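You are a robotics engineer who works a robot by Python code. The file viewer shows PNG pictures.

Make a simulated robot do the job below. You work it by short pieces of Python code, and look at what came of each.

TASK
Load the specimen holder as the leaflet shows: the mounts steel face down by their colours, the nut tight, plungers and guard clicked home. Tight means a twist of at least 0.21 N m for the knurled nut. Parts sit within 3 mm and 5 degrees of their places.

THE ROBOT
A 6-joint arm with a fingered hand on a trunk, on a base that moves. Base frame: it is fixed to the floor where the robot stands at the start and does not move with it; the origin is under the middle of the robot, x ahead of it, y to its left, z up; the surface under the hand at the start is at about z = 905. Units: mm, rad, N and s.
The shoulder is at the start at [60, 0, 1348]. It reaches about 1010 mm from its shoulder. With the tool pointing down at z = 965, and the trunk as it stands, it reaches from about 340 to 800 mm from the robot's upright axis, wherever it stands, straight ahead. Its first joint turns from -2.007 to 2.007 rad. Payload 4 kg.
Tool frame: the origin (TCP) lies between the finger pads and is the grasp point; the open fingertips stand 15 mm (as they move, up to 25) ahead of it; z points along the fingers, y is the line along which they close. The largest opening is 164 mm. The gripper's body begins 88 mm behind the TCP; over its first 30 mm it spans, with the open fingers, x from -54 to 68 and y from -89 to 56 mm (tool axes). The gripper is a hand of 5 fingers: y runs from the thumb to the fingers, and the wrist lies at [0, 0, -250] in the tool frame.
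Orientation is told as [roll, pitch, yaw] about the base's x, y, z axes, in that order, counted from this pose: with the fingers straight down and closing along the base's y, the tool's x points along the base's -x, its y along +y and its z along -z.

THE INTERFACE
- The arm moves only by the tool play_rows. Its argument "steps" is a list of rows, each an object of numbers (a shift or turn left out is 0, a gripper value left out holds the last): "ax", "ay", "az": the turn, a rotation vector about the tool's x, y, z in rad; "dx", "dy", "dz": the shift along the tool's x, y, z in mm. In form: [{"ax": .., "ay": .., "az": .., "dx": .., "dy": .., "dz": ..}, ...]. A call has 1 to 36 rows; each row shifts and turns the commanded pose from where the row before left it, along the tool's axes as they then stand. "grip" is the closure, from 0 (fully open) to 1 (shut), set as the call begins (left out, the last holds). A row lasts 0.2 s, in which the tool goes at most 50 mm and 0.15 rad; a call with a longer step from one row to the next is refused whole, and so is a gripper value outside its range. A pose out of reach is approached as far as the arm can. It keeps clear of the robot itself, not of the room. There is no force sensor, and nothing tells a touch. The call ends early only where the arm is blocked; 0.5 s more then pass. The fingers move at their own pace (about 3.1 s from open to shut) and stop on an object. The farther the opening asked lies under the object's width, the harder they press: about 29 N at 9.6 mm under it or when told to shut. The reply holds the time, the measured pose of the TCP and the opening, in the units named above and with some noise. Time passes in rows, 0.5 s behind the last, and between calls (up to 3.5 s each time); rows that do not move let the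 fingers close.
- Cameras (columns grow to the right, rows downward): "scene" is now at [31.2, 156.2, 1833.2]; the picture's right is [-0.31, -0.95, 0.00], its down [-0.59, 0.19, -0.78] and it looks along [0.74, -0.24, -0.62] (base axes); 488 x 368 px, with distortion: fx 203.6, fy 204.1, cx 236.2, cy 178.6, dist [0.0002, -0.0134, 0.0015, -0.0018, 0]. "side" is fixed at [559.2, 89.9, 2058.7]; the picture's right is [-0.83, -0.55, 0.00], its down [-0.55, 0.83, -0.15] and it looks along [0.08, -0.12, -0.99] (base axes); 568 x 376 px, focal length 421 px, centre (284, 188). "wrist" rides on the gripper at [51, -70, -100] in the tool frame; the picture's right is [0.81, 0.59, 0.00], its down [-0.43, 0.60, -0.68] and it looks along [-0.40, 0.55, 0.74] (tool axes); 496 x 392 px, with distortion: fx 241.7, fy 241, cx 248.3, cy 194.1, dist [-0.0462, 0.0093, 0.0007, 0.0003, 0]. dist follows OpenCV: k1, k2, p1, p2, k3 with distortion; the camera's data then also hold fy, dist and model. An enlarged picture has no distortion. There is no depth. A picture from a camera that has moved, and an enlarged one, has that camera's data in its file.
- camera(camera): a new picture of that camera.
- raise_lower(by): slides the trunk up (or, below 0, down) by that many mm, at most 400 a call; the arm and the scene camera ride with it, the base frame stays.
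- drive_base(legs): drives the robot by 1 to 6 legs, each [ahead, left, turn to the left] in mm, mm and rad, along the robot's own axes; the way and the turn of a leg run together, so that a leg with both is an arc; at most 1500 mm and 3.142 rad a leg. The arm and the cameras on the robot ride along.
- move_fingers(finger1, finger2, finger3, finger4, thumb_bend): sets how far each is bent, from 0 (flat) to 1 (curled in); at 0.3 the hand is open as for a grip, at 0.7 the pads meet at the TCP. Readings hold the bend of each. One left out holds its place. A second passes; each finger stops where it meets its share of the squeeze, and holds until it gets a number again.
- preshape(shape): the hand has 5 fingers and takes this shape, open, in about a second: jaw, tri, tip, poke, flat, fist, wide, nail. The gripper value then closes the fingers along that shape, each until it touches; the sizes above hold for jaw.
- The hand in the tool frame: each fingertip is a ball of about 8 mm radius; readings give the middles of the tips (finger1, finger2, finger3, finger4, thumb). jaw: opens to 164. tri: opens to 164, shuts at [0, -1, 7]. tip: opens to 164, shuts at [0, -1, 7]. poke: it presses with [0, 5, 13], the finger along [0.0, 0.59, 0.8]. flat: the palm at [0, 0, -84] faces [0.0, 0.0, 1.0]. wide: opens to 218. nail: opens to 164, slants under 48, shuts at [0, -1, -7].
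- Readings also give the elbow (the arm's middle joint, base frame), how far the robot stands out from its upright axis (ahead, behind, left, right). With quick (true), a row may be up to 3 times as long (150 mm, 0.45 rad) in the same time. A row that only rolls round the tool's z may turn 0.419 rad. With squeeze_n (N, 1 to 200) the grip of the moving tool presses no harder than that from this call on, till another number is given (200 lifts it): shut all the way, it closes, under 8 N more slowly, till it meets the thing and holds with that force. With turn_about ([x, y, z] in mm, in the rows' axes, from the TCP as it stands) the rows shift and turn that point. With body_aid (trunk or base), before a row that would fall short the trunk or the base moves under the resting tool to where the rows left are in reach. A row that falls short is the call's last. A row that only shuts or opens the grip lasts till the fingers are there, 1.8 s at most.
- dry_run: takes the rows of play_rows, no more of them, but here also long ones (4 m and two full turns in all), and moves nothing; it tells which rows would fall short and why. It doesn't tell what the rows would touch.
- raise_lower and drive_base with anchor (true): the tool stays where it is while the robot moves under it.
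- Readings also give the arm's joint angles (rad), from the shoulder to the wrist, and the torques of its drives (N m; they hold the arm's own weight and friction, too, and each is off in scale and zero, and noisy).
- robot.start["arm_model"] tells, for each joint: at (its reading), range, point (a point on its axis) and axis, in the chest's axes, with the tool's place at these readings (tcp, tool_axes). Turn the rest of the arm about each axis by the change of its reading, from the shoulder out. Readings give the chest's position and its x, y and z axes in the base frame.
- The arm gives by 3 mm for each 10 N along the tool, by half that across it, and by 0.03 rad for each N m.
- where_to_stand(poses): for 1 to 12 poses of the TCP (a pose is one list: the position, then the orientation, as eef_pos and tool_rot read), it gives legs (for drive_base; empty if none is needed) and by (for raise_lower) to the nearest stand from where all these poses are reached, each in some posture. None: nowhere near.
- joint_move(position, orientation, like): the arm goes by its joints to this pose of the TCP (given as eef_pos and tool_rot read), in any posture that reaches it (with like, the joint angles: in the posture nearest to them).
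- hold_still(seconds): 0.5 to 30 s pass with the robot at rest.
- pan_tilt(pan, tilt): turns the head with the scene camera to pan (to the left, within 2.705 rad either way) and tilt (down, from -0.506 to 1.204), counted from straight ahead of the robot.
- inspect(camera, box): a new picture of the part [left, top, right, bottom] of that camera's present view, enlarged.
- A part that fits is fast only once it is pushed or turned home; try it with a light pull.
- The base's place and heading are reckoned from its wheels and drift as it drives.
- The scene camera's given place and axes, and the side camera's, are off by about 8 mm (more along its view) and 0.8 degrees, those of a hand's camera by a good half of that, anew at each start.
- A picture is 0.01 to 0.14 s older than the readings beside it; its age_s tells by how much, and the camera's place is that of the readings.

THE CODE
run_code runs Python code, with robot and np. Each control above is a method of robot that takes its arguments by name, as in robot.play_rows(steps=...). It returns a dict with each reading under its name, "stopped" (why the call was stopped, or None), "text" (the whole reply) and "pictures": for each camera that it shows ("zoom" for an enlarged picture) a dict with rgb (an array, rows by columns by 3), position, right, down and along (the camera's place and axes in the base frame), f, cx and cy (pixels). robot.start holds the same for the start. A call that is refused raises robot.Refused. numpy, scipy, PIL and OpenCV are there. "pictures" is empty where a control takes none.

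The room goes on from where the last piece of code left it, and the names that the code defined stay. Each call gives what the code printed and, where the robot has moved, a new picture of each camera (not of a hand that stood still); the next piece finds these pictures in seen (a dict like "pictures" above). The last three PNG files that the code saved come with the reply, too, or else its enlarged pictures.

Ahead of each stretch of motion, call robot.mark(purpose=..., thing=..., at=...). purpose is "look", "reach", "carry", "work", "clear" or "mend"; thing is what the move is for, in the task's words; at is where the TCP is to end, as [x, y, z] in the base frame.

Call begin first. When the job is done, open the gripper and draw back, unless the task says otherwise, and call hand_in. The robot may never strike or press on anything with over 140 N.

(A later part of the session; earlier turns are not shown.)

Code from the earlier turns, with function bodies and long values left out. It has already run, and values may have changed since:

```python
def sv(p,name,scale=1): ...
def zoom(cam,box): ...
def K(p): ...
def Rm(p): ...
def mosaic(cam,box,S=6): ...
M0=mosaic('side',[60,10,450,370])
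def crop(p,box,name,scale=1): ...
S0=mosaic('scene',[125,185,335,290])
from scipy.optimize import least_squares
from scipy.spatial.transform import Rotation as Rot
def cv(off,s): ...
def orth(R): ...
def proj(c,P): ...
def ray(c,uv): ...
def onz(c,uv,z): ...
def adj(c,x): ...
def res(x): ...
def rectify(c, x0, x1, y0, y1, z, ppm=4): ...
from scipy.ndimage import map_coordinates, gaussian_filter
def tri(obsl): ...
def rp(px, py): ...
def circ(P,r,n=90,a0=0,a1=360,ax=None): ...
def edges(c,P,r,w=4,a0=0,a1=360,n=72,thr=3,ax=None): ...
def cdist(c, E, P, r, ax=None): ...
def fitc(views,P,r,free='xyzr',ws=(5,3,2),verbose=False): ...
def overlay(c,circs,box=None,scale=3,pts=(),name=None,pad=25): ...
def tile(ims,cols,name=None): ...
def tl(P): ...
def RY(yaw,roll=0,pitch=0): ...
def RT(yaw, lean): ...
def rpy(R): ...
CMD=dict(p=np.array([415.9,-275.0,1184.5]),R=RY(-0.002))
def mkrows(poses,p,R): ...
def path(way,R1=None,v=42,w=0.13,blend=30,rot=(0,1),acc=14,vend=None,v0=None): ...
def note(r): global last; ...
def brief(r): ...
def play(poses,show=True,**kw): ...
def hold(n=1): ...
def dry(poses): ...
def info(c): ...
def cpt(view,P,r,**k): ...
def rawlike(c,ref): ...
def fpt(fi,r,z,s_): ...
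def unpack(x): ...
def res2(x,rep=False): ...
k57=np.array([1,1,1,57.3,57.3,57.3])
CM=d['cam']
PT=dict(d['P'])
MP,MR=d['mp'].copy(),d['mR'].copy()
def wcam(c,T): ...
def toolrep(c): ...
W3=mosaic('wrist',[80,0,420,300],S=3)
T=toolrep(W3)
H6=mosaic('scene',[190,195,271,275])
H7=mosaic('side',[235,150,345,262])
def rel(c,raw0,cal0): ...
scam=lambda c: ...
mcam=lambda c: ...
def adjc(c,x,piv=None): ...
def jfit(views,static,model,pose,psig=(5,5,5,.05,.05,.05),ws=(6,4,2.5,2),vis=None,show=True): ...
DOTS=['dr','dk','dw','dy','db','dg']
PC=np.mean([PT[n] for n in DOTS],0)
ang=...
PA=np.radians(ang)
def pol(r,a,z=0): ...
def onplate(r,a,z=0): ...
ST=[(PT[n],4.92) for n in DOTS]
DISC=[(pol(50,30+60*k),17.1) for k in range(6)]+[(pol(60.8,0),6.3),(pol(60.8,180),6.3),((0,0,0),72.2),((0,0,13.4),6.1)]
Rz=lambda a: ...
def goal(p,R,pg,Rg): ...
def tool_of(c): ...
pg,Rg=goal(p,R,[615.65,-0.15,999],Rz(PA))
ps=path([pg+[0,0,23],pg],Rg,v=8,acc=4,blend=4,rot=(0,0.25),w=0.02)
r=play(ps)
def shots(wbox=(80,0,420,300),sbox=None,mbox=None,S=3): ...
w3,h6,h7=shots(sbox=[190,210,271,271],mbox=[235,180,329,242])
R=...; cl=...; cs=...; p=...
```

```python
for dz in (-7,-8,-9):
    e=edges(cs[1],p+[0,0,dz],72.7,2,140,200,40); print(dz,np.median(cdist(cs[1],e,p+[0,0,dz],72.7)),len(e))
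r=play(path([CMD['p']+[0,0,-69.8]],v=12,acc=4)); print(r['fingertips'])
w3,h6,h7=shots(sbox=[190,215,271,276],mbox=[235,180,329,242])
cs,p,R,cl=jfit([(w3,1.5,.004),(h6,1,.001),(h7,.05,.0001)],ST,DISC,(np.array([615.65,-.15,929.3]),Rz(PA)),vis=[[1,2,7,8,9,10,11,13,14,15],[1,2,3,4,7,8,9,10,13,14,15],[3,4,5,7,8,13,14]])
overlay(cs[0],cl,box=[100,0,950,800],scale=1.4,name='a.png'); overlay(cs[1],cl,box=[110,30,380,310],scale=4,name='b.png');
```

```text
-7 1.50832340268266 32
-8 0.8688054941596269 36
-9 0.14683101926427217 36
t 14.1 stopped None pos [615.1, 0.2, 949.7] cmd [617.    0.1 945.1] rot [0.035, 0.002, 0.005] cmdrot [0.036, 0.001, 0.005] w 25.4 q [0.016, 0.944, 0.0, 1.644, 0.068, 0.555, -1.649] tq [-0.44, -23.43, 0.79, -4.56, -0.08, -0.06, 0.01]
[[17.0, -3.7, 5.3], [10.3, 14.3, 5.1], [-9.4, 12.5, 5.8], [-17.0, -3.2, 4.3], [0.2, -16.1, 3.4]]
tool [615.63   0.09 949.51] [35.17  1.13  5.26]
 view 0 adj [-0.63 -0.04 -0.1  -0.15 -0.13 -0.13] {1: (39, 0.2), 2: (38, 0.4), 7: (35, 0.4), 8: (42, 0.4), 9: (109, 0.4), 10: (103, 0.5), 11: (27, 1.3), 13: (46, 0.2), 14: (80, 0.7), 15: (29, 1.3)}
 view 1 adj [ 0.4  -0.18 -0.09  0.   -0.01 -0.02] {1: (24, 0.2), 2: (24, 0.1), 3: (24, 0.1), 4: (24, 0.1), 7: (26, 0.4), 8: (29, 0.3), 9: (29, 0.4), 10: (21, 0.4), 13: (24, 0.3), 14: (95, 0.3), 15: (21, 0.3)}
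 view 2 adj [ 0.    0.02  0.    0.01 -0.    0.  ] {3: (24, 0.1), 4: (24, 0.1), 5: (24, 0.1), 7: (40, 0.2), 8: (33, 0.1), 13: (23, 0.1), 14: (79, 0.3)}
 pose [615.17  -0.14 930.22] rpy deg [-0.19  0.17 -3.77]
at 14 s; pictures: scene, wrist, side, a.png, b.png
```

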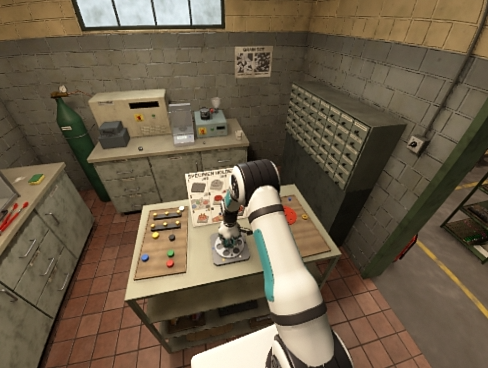

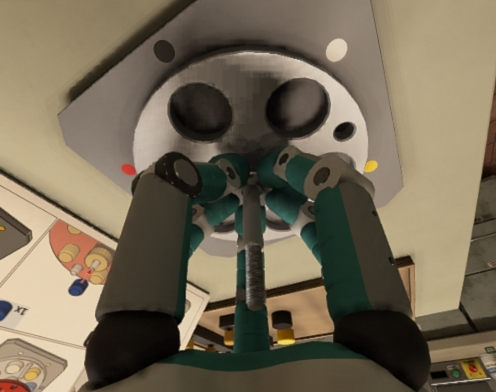

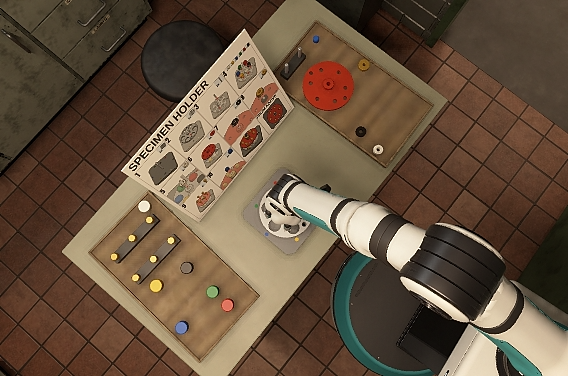

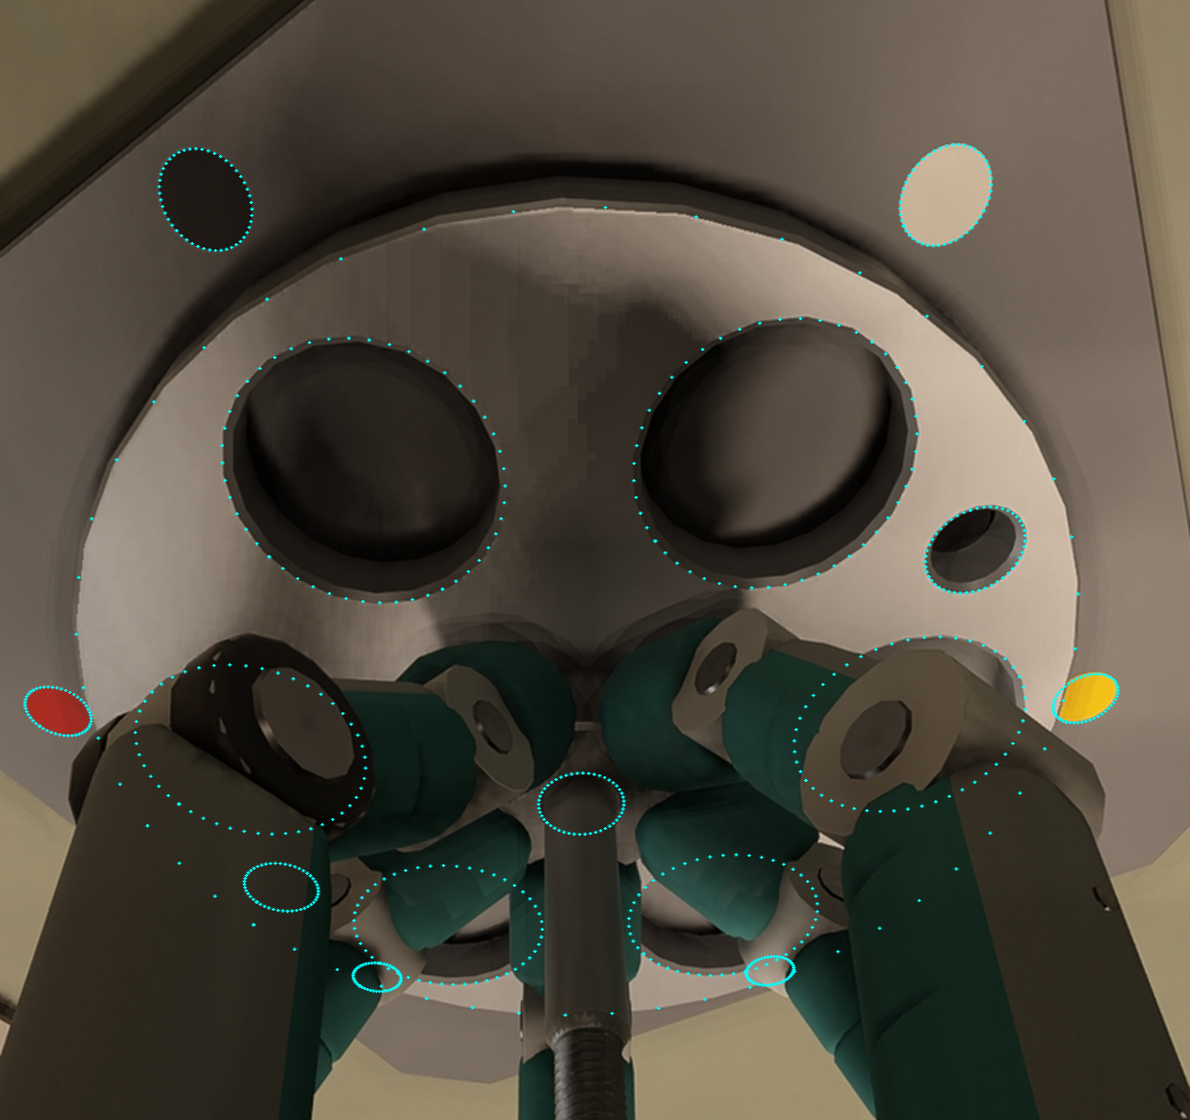

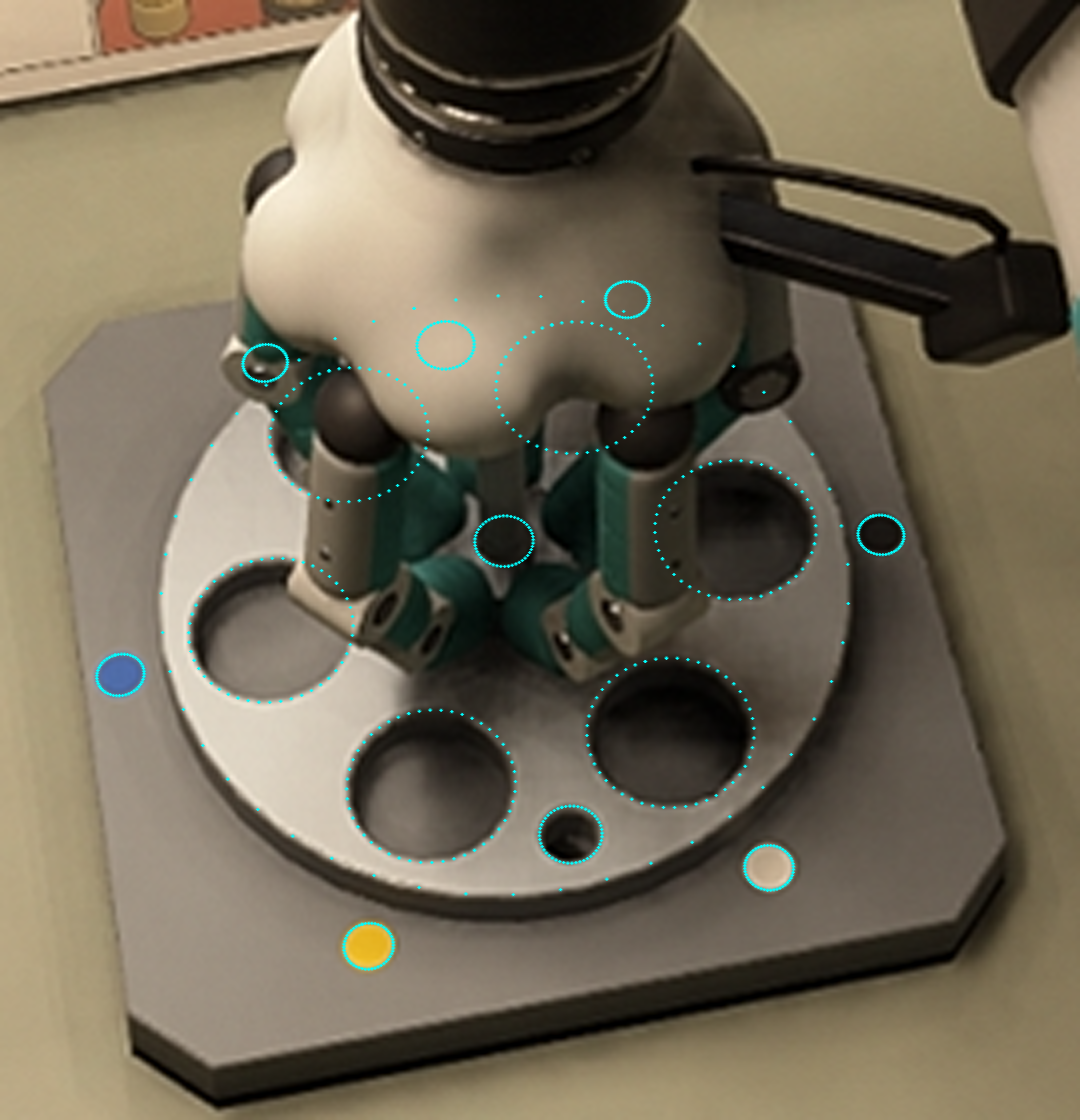

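```python
robot.mark(purpose='work',thing='holder disc',at=[616,0,949])
Q=Rz(np.radians(-1.95)); c0=np.array([615.6,-.15,930])
r=play(path([c0+Q@(CMD['p']-c0)+[0,0,3]],Q@CMD['R'],v=2,acc=2,w=0.015)); print(r['fingertips'])
w3,h6=shots(sbox=[190,215,271,276])
cs,p,R,cl=jfit([(w3,1.5,.004),(h6,1,.001)],ST,DISC,(np.array([615.4,-.15,930.3]),Rz(np.radians(-5))),vis=[[0,1,2,3,7,8,9,10,11,13,14],[1,2,3,4,7,8,9,10,13,14]])
overlay(cs[0],cl,box=[100,0,950,800],scale=1.4,name='a.png');
```

```text
t 15.6 stopped stopped in row 3: the arm was blocked; the commanded pose is now the measured one pos [614.4, 0.9, 957.2] cmd [617.    0.1 948.1] rot [0.039, -0.001, -0.003] cmdrot [0.036, 0.001, -0.029] w 21.9 q [0.017, 0.923, 0.0, 1.656, 0.073, 0.562, -1.648] tq [-0.22, -22.62, 0.69, -4.62, -0.15, -0.1, 0.03]
[[5.6, -2.8, -0.7], [4.6, 4.5, 0.4], [-4.3, 6.8, 1.0], [-8.1, -1.5, 0.4], [-0.5, -7.6, 0.2]]
tool [614.31   0.2  957.4 ] [38.8  -0.64 -3.51]
 view 0 adj [-0.56  0.2   0.79  0.05 -0.08 -0.15] {0: (28, 0.1), 1: (36, 0.2), 2: (36, 0.4), 3: (28, 0.3), 7: (27, 1.6), 8: (69, 0.5), 9: (113, 0.4), 10: (105, 0.5), 11: (65, 0.6), 13: (44, 0.2), 14: (83, 0.7)}
 view 1 adj [-0.32  0.05 -0.01  0.01  0.01 -0.03] {1: (24, 0.3), 2: (24, 0.2), 3: (24, 0.2), 4: (24, 0.1), 7: (29, 0.4), 8: (29, 0.4), 9: (29, 0.3), 10: (23, 0.4), 13: (24, 0.6), 14: (99, 0.3)}
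 pose [615.19  -0.11 930.37] rpy deg [-0.07  0.06 -4.15]
at 16 s; pictures: scene, wrist, side, a.png
```

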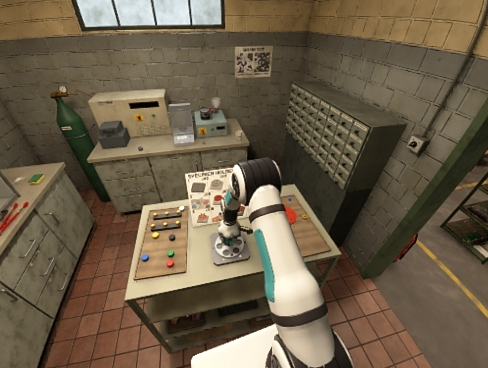

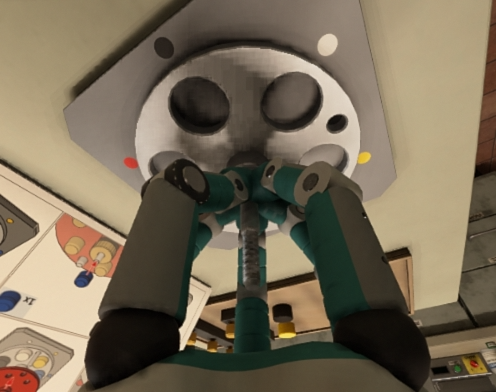

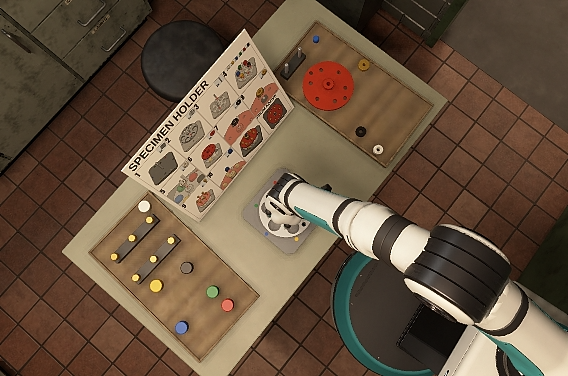

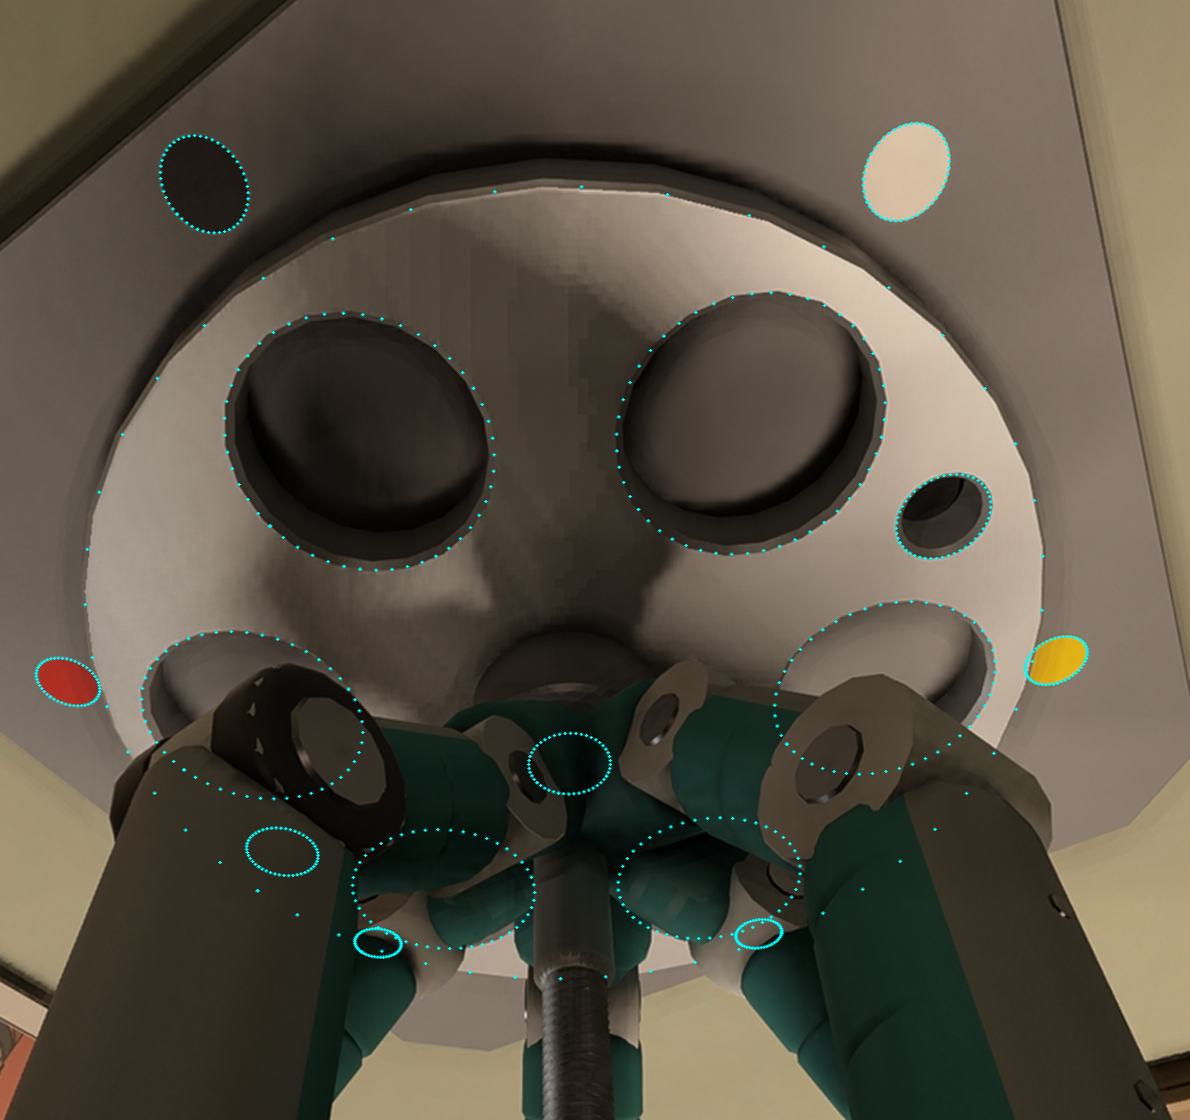

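```python
import re,json
print(last['bend'],last['text'])
def tipsat(rows):
    t=robot.dry_run(steps=rows)['text']; m=re.search(r'base frame\): (\[\[.*?\]\])',t); 
    return (np.array(json.loads(m.group(1))) if m else None),t
for rows in ([dict(dz=0)],[dict(dz=-200)],[dict(dy=200)]):
    print(tipsat(rows)[1])
print(tool_of(cs[0])[0],rpy(tool_of(cs[0])[1])*1000)
sv(cs[1],'a.png',3)
```

```text
[0.73, 0.73, 0.72, 0.72, 0.66] time_s: 15.6
eef_pos: [614.4, 0.9, 957.2]
tool_rot: [0.039, -0.001, -0.003]
grip_width: 21.9
shape: jaw
bend: [0.73, 0.73, 0.72, 0.72, 0.66]
fingertips: [[5.6, -2.8, -0.7], [4.6, 4.5, 0.4], [-4.3, 6.8, 1.0], [-8.1, -1.5, 0.4], [-0.5, -7.6, 0.2]]
joint angles: [0.017, 0.923, 0.0, 1.656, 0.073, 0.562, -1.648]
joint torques: [-0.22, -22.62, 0.69, -4.62, -0.15, -0.1, 0.03]
elbow: [366.9, -6.6, 1530.2]
joints allow a turn about the tool's z of: [4.538, -1.222]
trunk travel left (down, up): [-876.0, 114.0]
robot x, y, heading: [1.1, -1.6, -0.004]
stands out: [674.0, 308.0, 308.0, 308.0]
chest position: [2.5, 0.5, 1347.2]
chest axes: [[1.0, -0.0001, -0.0013], [0.0001, 1.0, -0.0008], [0.0013, 0.0008, 1.0]]
head pan, tilt: [-0.314, 0.67]
stopped in row 3: the arm was blocked; the commanded pose is now the measured one
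every row is in reach
fingertips at the last pose, as now bent (base frame): [[608.0, -2.0, 955.0], [610.0, 6.0, 955.0], [618.0, 8.0, 954.0], [623.0, -1.0, 954.0], [614.0, -6.0, 954.0]]
every row is in reach
fingertips at the last pose, as now bent (base frame): [[608.0, -9.0, 1155.0], [610.0, -1.0, 1155.0], [618.0, 1.0, 1154.0], [623.0, -8.0, 1153.0], [614.0, -13.0, 1154.0]]
every row is in reach
fingertips at the last pose, as now bent (base frame): [[608.0, 198.0, 963.0], [610.0, 206.0, 962.0], [618.0, 208.0, 961.0], [623.0, 199.0, 961.0], [614.0, 194.0, 962.0]]
[614.11   0.33 958.33] [39.63 -2.02 -6.19]
at 16 s; pictures: scene, wrist, side, a.png
```

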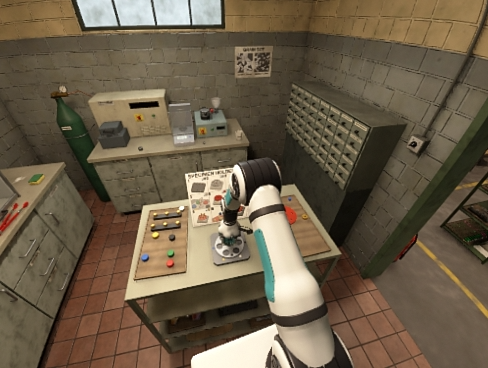

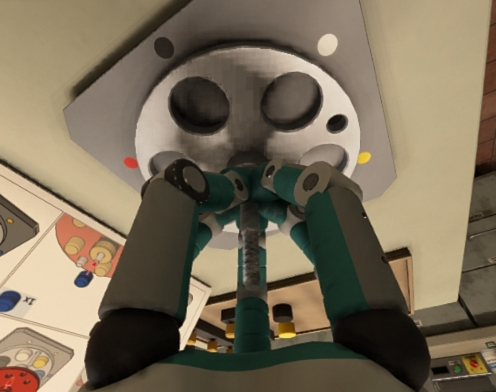

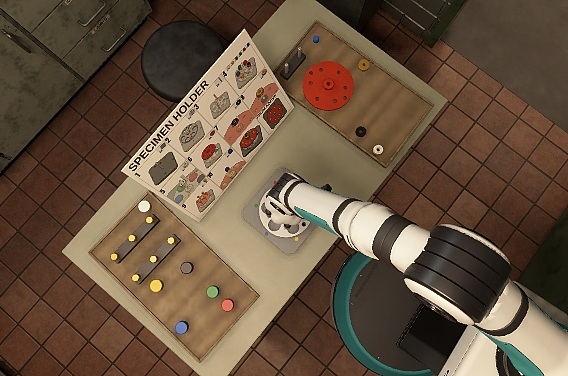

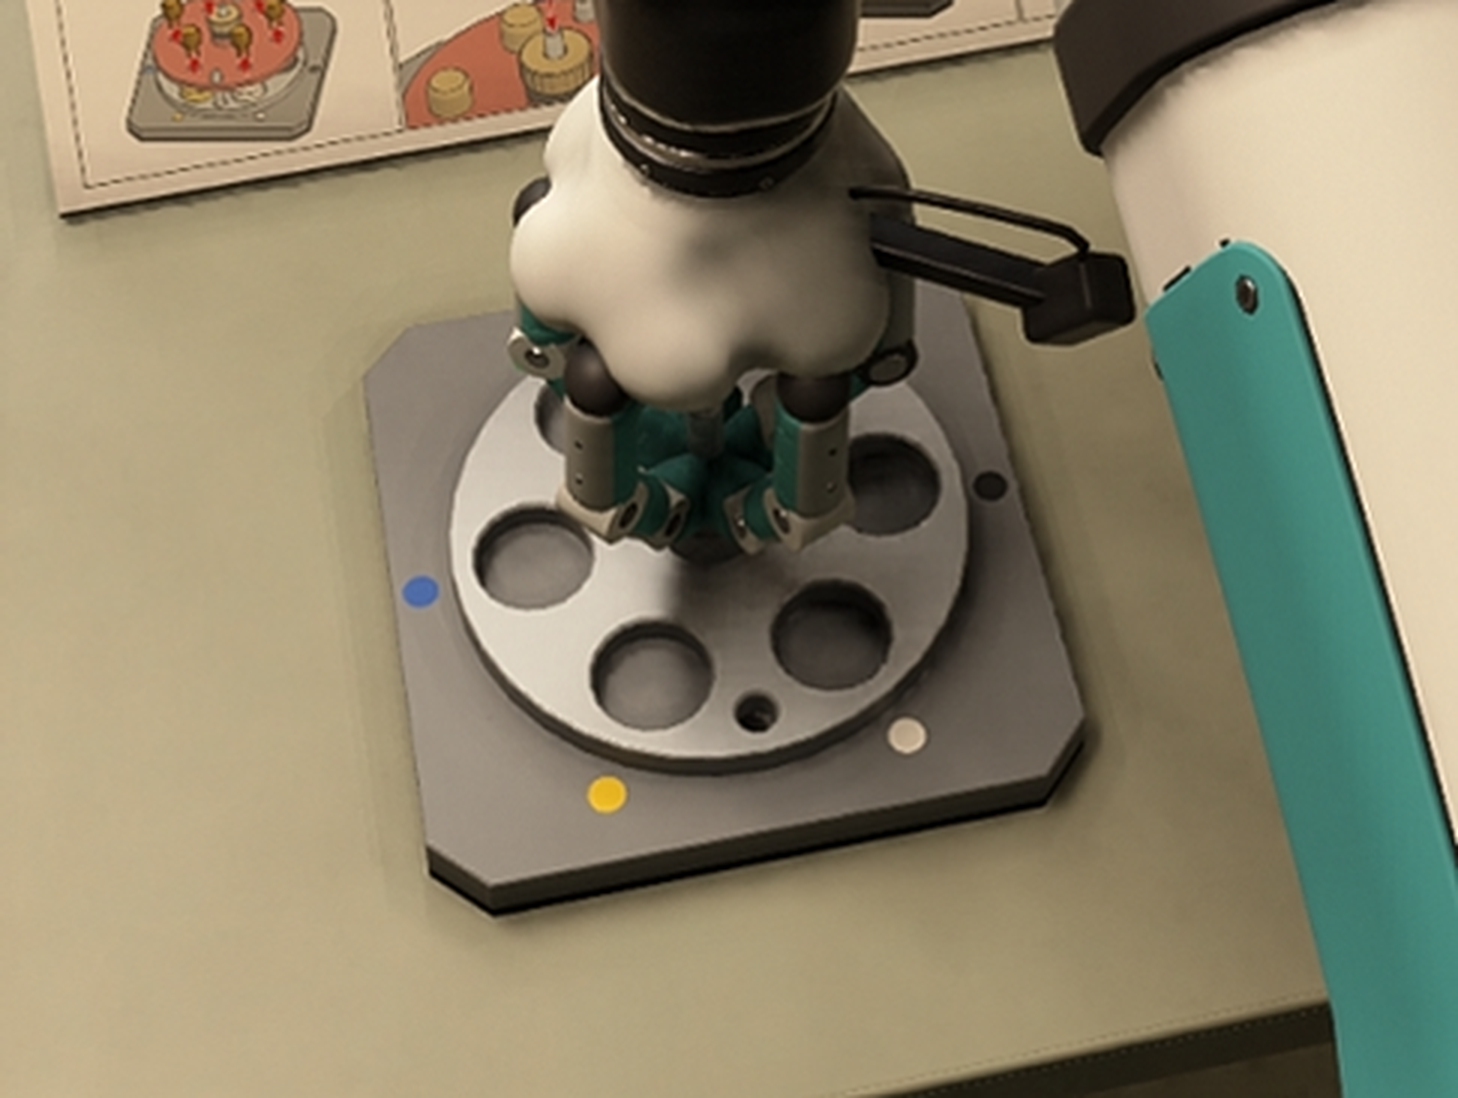

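```python
def sync(n=10,show=True):
    tips=np.array(last['fingertips']); rng=np.random.default_rng(0); D=[];Y=[]
    for k in range(n):
        dd=rng.uniform(-1,1,3)*[150,150,100]+[0,0,-120]
        t,_=tipsat([dict(dx=dd[0],dy=dd[1],dz=dd[2])])
        if t is not None and 'every row is in reach' in _: D.append(tips+dd); Y.append(t)
    D=np.concatenate(D);Y=np.concatenate(Y)
    Q,_=Rot.align_vectors(Y-Y.mean(0),D-D.mean(0)); R=Q.as_matrix(); p=Y.mean(0)-R@D.mean(0)
    if show: print('sync',p,rpy(R)*1000,'was',CMD['p'],rpy(CMD['R'])*1000,'rms',np.std(Y-p-D@R.T).round(2),len(D)//5)
    CMD['p'],CMD['R']=p,R
sync()
gw=lambda w: float(np.clip(1-w/164.,0,1))
robot.mark(purpose='mend',thing='holder disc',at=[616,1,944])
r=play(hold(4)+path([[616.0,1.2,944.0]],RY(0),v=4,acc=3,w=0.02),grip=gw(43)); print(r['fingertips'],r['bend'])
w3,h6=shots(sbox=[190,215,271,276])
cs,p,R,cl=jfit([(w3,1.5,.004),(h6,1,.001)],ST,DISC,(np.array([615.4,-.15,930.3]),Rz(np.radians(-4.3))),vis=[[0,1,2,3,7,8,9,10,11,13,14],[1,2,3,4,7,8,9,10,13,14]])
print(tool_of(cs[0])[0],rpy(tool_of(cs[0])[1])*1000)
overlay(cs[0],cl,box=[100,0,950,800],scale=1.4,name='a.png'); sv(cs[1],'b.png',3)
```

```text
sync [613.52   1.39 954.66] [37.41  0.43 -2.41] was [616.99   0.08 948.08] [ 35.67   0.7  -29.22] rms 0.54 10
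t 18.1 stopped None pos [615.9, 1.4, 945.2] cmd [616.    1.2 944. ] rot [0.0, 0.002, -0.005] cmdrot [0.0, 0.0, 0.0] w 42.0 q [0.0, 0.949, 0.0, 1.639, 0.003, 0.552, -1.569] tq [-0.61, -20.95, 0.76, -4.83, -0.11, -0.29, 0.02]
[[28.1, -9.1, 7.1], [17.2, 22.5, 6.1], [-17.2, 24.3, 6.9], [-26.4, -8.9, 6.7], [-0.3, -28.7, 6.9]] [0.59, 0.6, 0.6, 0.6, 0.6]
tool [615.82   1.23 945.74] [ 0.25  1.55 -4.33]
 view 0 adj [-0.99 -0.03  1.61 -0.2  -0.16 -0.2 ] {1: (38, 0.2), 2: (38, 0.4), 3: (10, 1.6), 7: (60, 0.4), 8: (33, 1.4), 9: (76, 0.5), 10: (82, 0.5), 11: (7, 1.7), 13: (37, 0.6), 14: (79, 0.5)}
 view 1 adj [-0.08  0.1  -0.16  0.01  0.02 -0.01] {1: (24, 0.2), 2: (24, 0.1), 3: (24, 0.0), 4: (24, 0.1), 7: (23, 0.4), 8: (29, 0.5), 9: (26, 0.6), 10: (23, 0.5), 13: (24, 0.4), 14: (97, 0.3)}
 pose [615.22  -0.06 930.04] rpy deg [-0.3   0.1  -4.16]
[615.39   0.65 947.22] [-3.22 -1.2  -7.8 ]
at 18 s; pictures: scene, wrist, side, a.png, b.png
```

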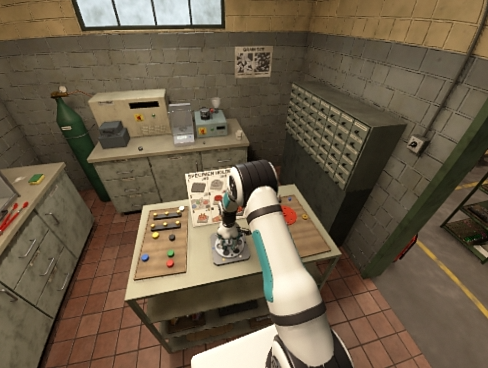

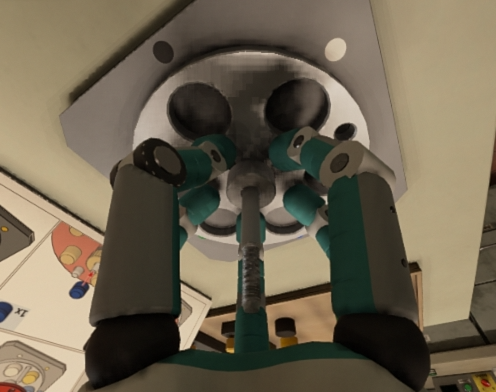

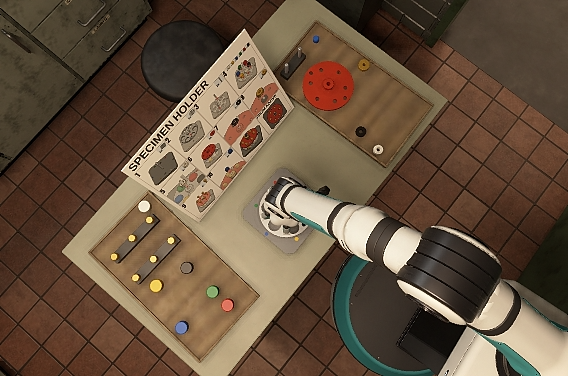

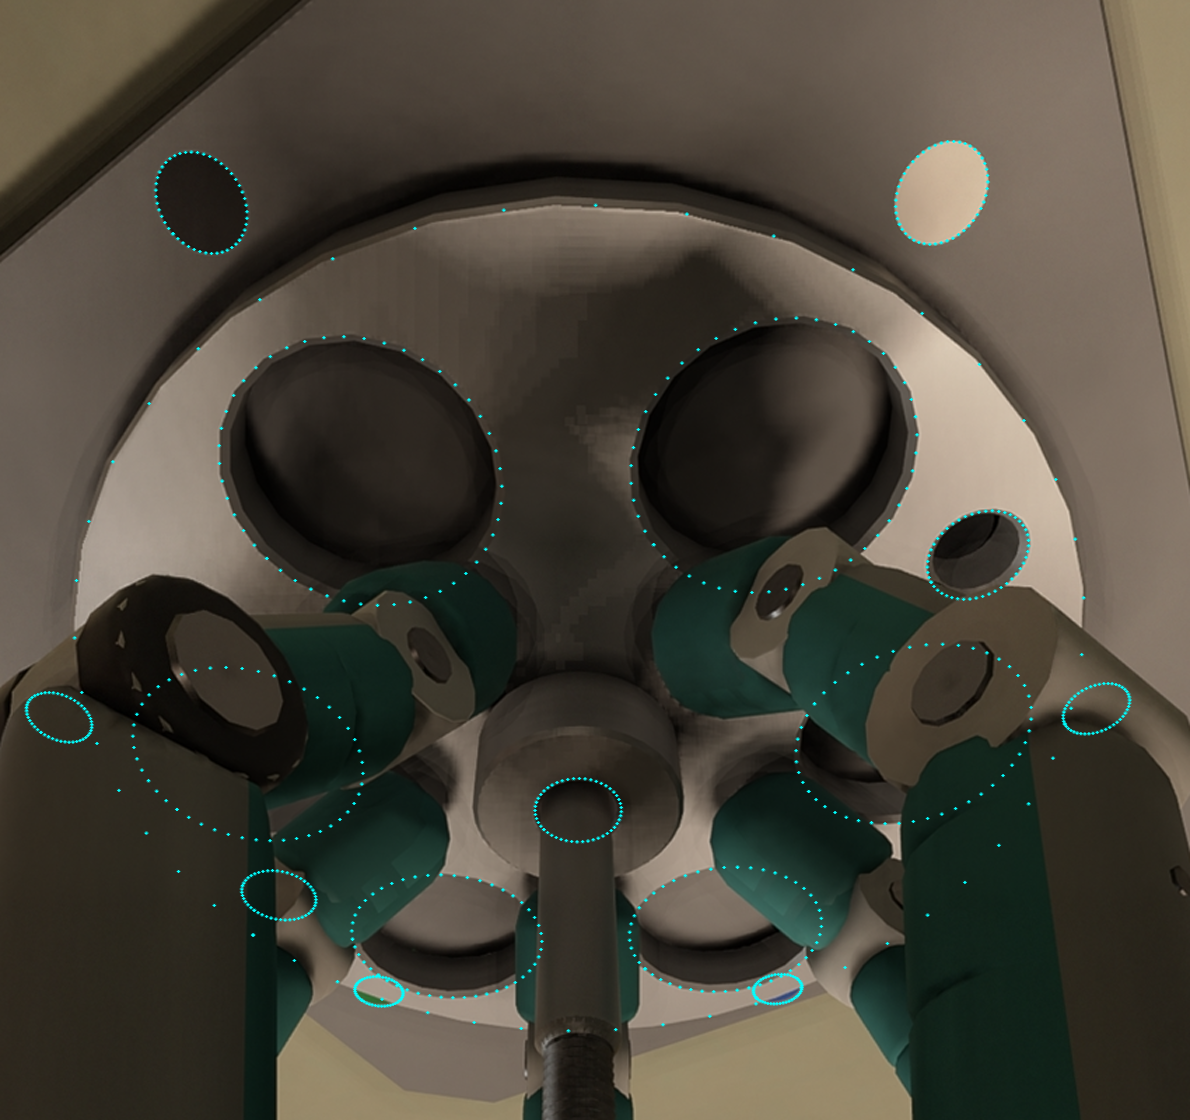

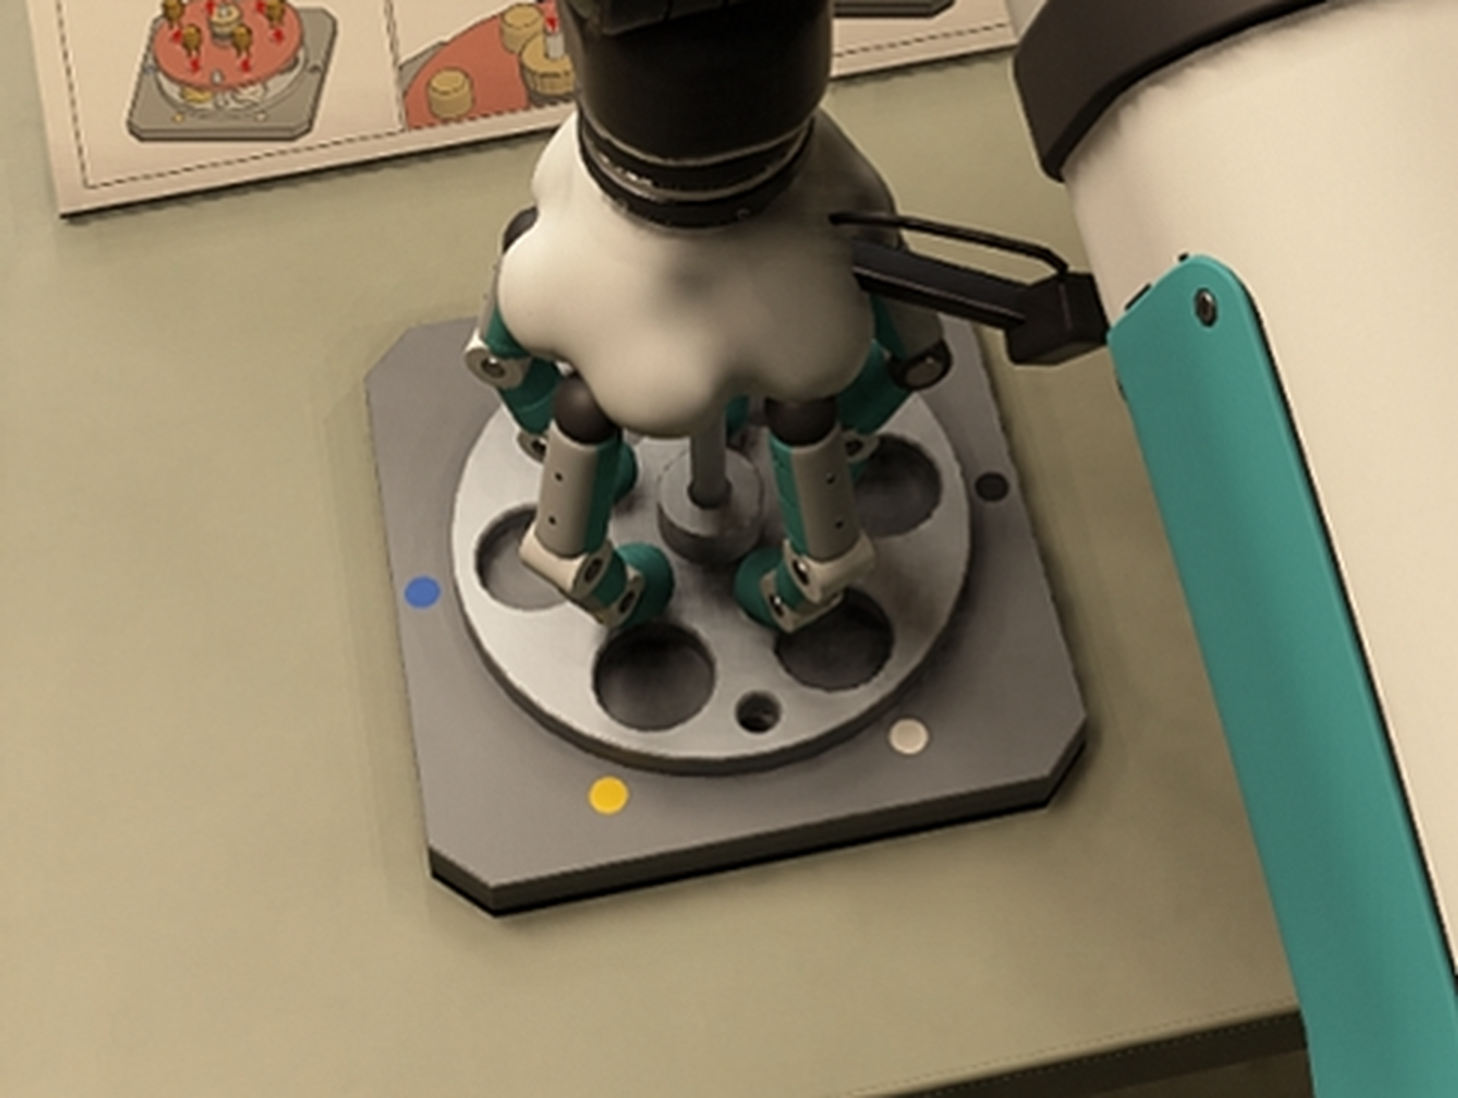

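```python
r=play(path([[616.0,1.2,945.6]],RY(0),v=4)+hold(0),grip=1.0,squeeze_n=10,show=False)
r=play(hold(2)); print(r['fingertips'],r['bend'])
r=play(path([[616.0,1.2,945.6]],RY(np.radians(-1.6)),v=4,w=0.012)); print(r['fingertips'],r['bend'])
w3,h6=shots(sbox=[190,215,271,276])
cs,p,R,cl=jfit([(w3,1.5,.004),(h6,1,.001)],ST,DISC,(np.array([615.4,-.15,930.3]),Rz(np.radians(-5.3))),vis=[[0,1,2,3,7,8,9,10,11,13,14],[1,2,3,4,7,8,9,10,13,14]])
print(tool_of(cs[0])[0],rpy(tool_of(cs[0])[1])*1000)
overlay(cs[0],cl,box=[100,0,950,800],scale=1.4,name='a.png');
```

```text
t 19.4 stopped None pos [616.4, 1.2, 946.4] cmd [616.    1.2 945.6] rot [0.0, 0.002, -0.003] cmdrot [0.0, 0.0, 0.0] w 25.8 q [0.0, 0.949, 0.0, 1.639, 0.002, 0.553, -1.569] tq [-1.51, -23.62, 0.77, -4.28, -0.03, 0.12, 0.16]
[[20.1, -5.6, 6.2], [11.7, 16.4, 6.7], [-10.7, 16.3, 6.3], [-17.7, -5.8, 6.6], [0.3, -20.0, 5.4]] [0.64, 0.64, 0.65, 0.65, 0.64]
t 20.5 stopped None pos [616.9, 0.5, 946.0] cmd [616.    1.2 945.6] rot [-0.006, 0.0, -0.027] cmdrot [0.0, 0.0, -0.028] w 25.9 q [-0.002, 0.949, 0.0, 1.641, -0.007, 0.55, -1.538] tq [-1.15, -22.32, 0.78, -4.43, 0.06, 0.27, 0.22]
[[20.1, -5.6, 6.2], [11.6, 15.9, 6.3], [-10.7, 16.3, 6.3], [-19.6, -6.1, 6.0], [0.3, -20.0, 5.4]] [0.64, 0.64, 0.65, 0.65, 0.64]
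tool [616.99   0.82 946.8 ] [ -5.03   0.07 -26.52]
 view 0 adj [-0.98 -1.21 -0.16  0.27 -0.15  0.15] {0: (23, 0.1), 1: (38, 0.2), 2: (39, 0.4), 3: (27, 0.2), 7: (63, 0.7), 8: (30, 0.6), 9: (98, 0.4), 10: (100, 0.5), 11: (16, 1.6), 13: (47, 0.2), 14: (78, 0.7)}
 view 1 adj [-0.09  0.02 -0.06  0.01  0.02 -0.01] {1: (24, 0.3), 2: (24, 0.2), 3: (24, 0.1), 4: (24, 0.1), 7: (25, 0.4), 8: (29, 0.4), 9: (29, 0.8), 10: (23, 0.4), 13: (24, 0.4), 14: (97, 0.3)}
 pose [615.17  -0.06 930.42] rpy deg [-0.03  0.14 -4.07]
[616.09   0.23 947.16] [ -0.33  -2.48 -24.  ]
at 20 s; pictures: scene, wrist, side, a.png
```

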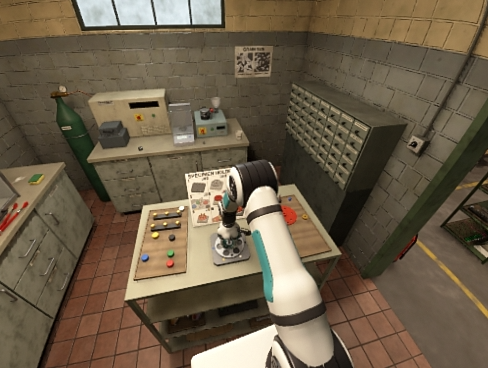

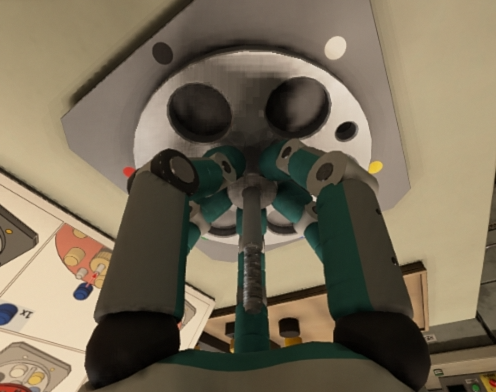

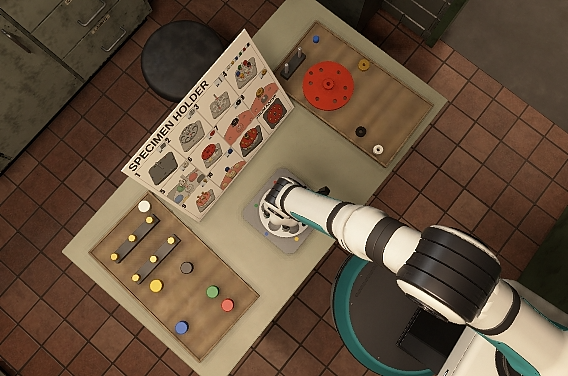

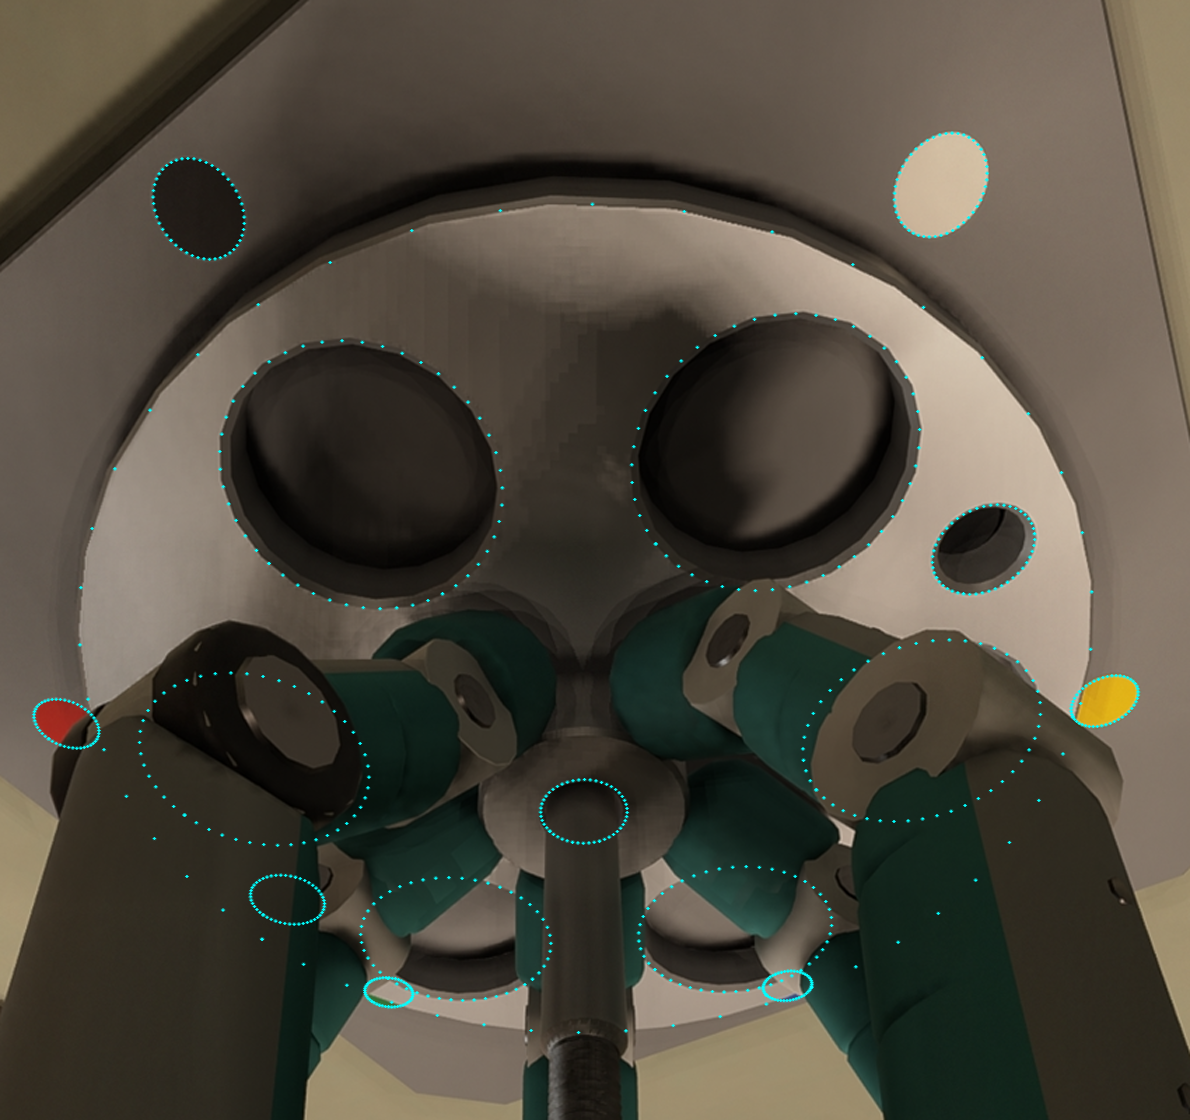

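```python
r=play(path([[615.7,1.1,947.4]],RY(np.radians(-3.0)),v=1.2,w=0.012)); print(r['fingertips'],r['bend'])
w3,h6=shots(sbox=[190,215,271,276])
cs,p,R,cl=jfit([(w3,1.5,.004),(h6,1,.001)],ST,DISC,(np.array([615.4,-.15,930.3]),Rz(np.radians(-5.0))),vis=[[0,1,2,3,7,8,9,10,11,13,14],[1,2,3,4,7,8,9,10,13,14]])
print(tool_of(cs[0])[0],rpy(tool_of(cs[0])[1])*1000)
overlay(cs[0],cl,box=[100,0,950,800],scale=1.4,name='a.png');
```

```text
t 21.4 stopped None pos [616.4, 0.8, 945.9] cmd [615.7   1.1 947.4] rot [-0.004, 0.002, -0.05] cmdrot [0.0, 0.0, -0.052] w 25.2 q [-0.002, 0.948, 0.0, 1.644, -0.003, 0.55, -1.515] tq [-1.27, -24.28, 0.79, -4.55, -0.04, 0.61, 0.19]
[[17.7, -6.5, 5.1], [10.1, 13.3, 5.0], [-10.9, 14.5, 4.8], [-16.9, -5.4, 5.2], [0.6, -17.9, 4.5]] [0.66, 0.66, 0.67, 0.66, 0.64]
tool [616.81   0.57 946.29] [ -3.25   1.37 -49.86]
 view 0 adj [-1.52 -0.56  0.25  0.2  -0.2   0.06] {0: (26, 0.1), 1: (38, 0.2), 2: (39, 0.5), 3: (29, 0.3), 7: (47, 0.7), 8: (42, 0.4), 9: (106, 0.4), 10: (107, 0.5), 11: (21, 1.7), 13: (47, 0.3), 14: (80, 0.7)}
 view 1 adj [-0.03  0.13 -0.12  0.02  0.02 -0.01] {1: (24, 0.2), 2: (24, 0.2), 3: (24, 0.1), 4: (24, 0.1), 7: (26, 0.4), 8: (29, 0.5), 9: (29, 0.9), 10: (24, 0.5), 13: (24, 0.4), 14: (98, 0.4)}
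 pose [615.13  -0.04 930.43] rpy deg [-0.03  0.12 -4.09]
[615.58   0.43 947.03] [  0.49  -1.94 -48.89]
at 21 s; pictures: scene, wrist, side, a.png
```

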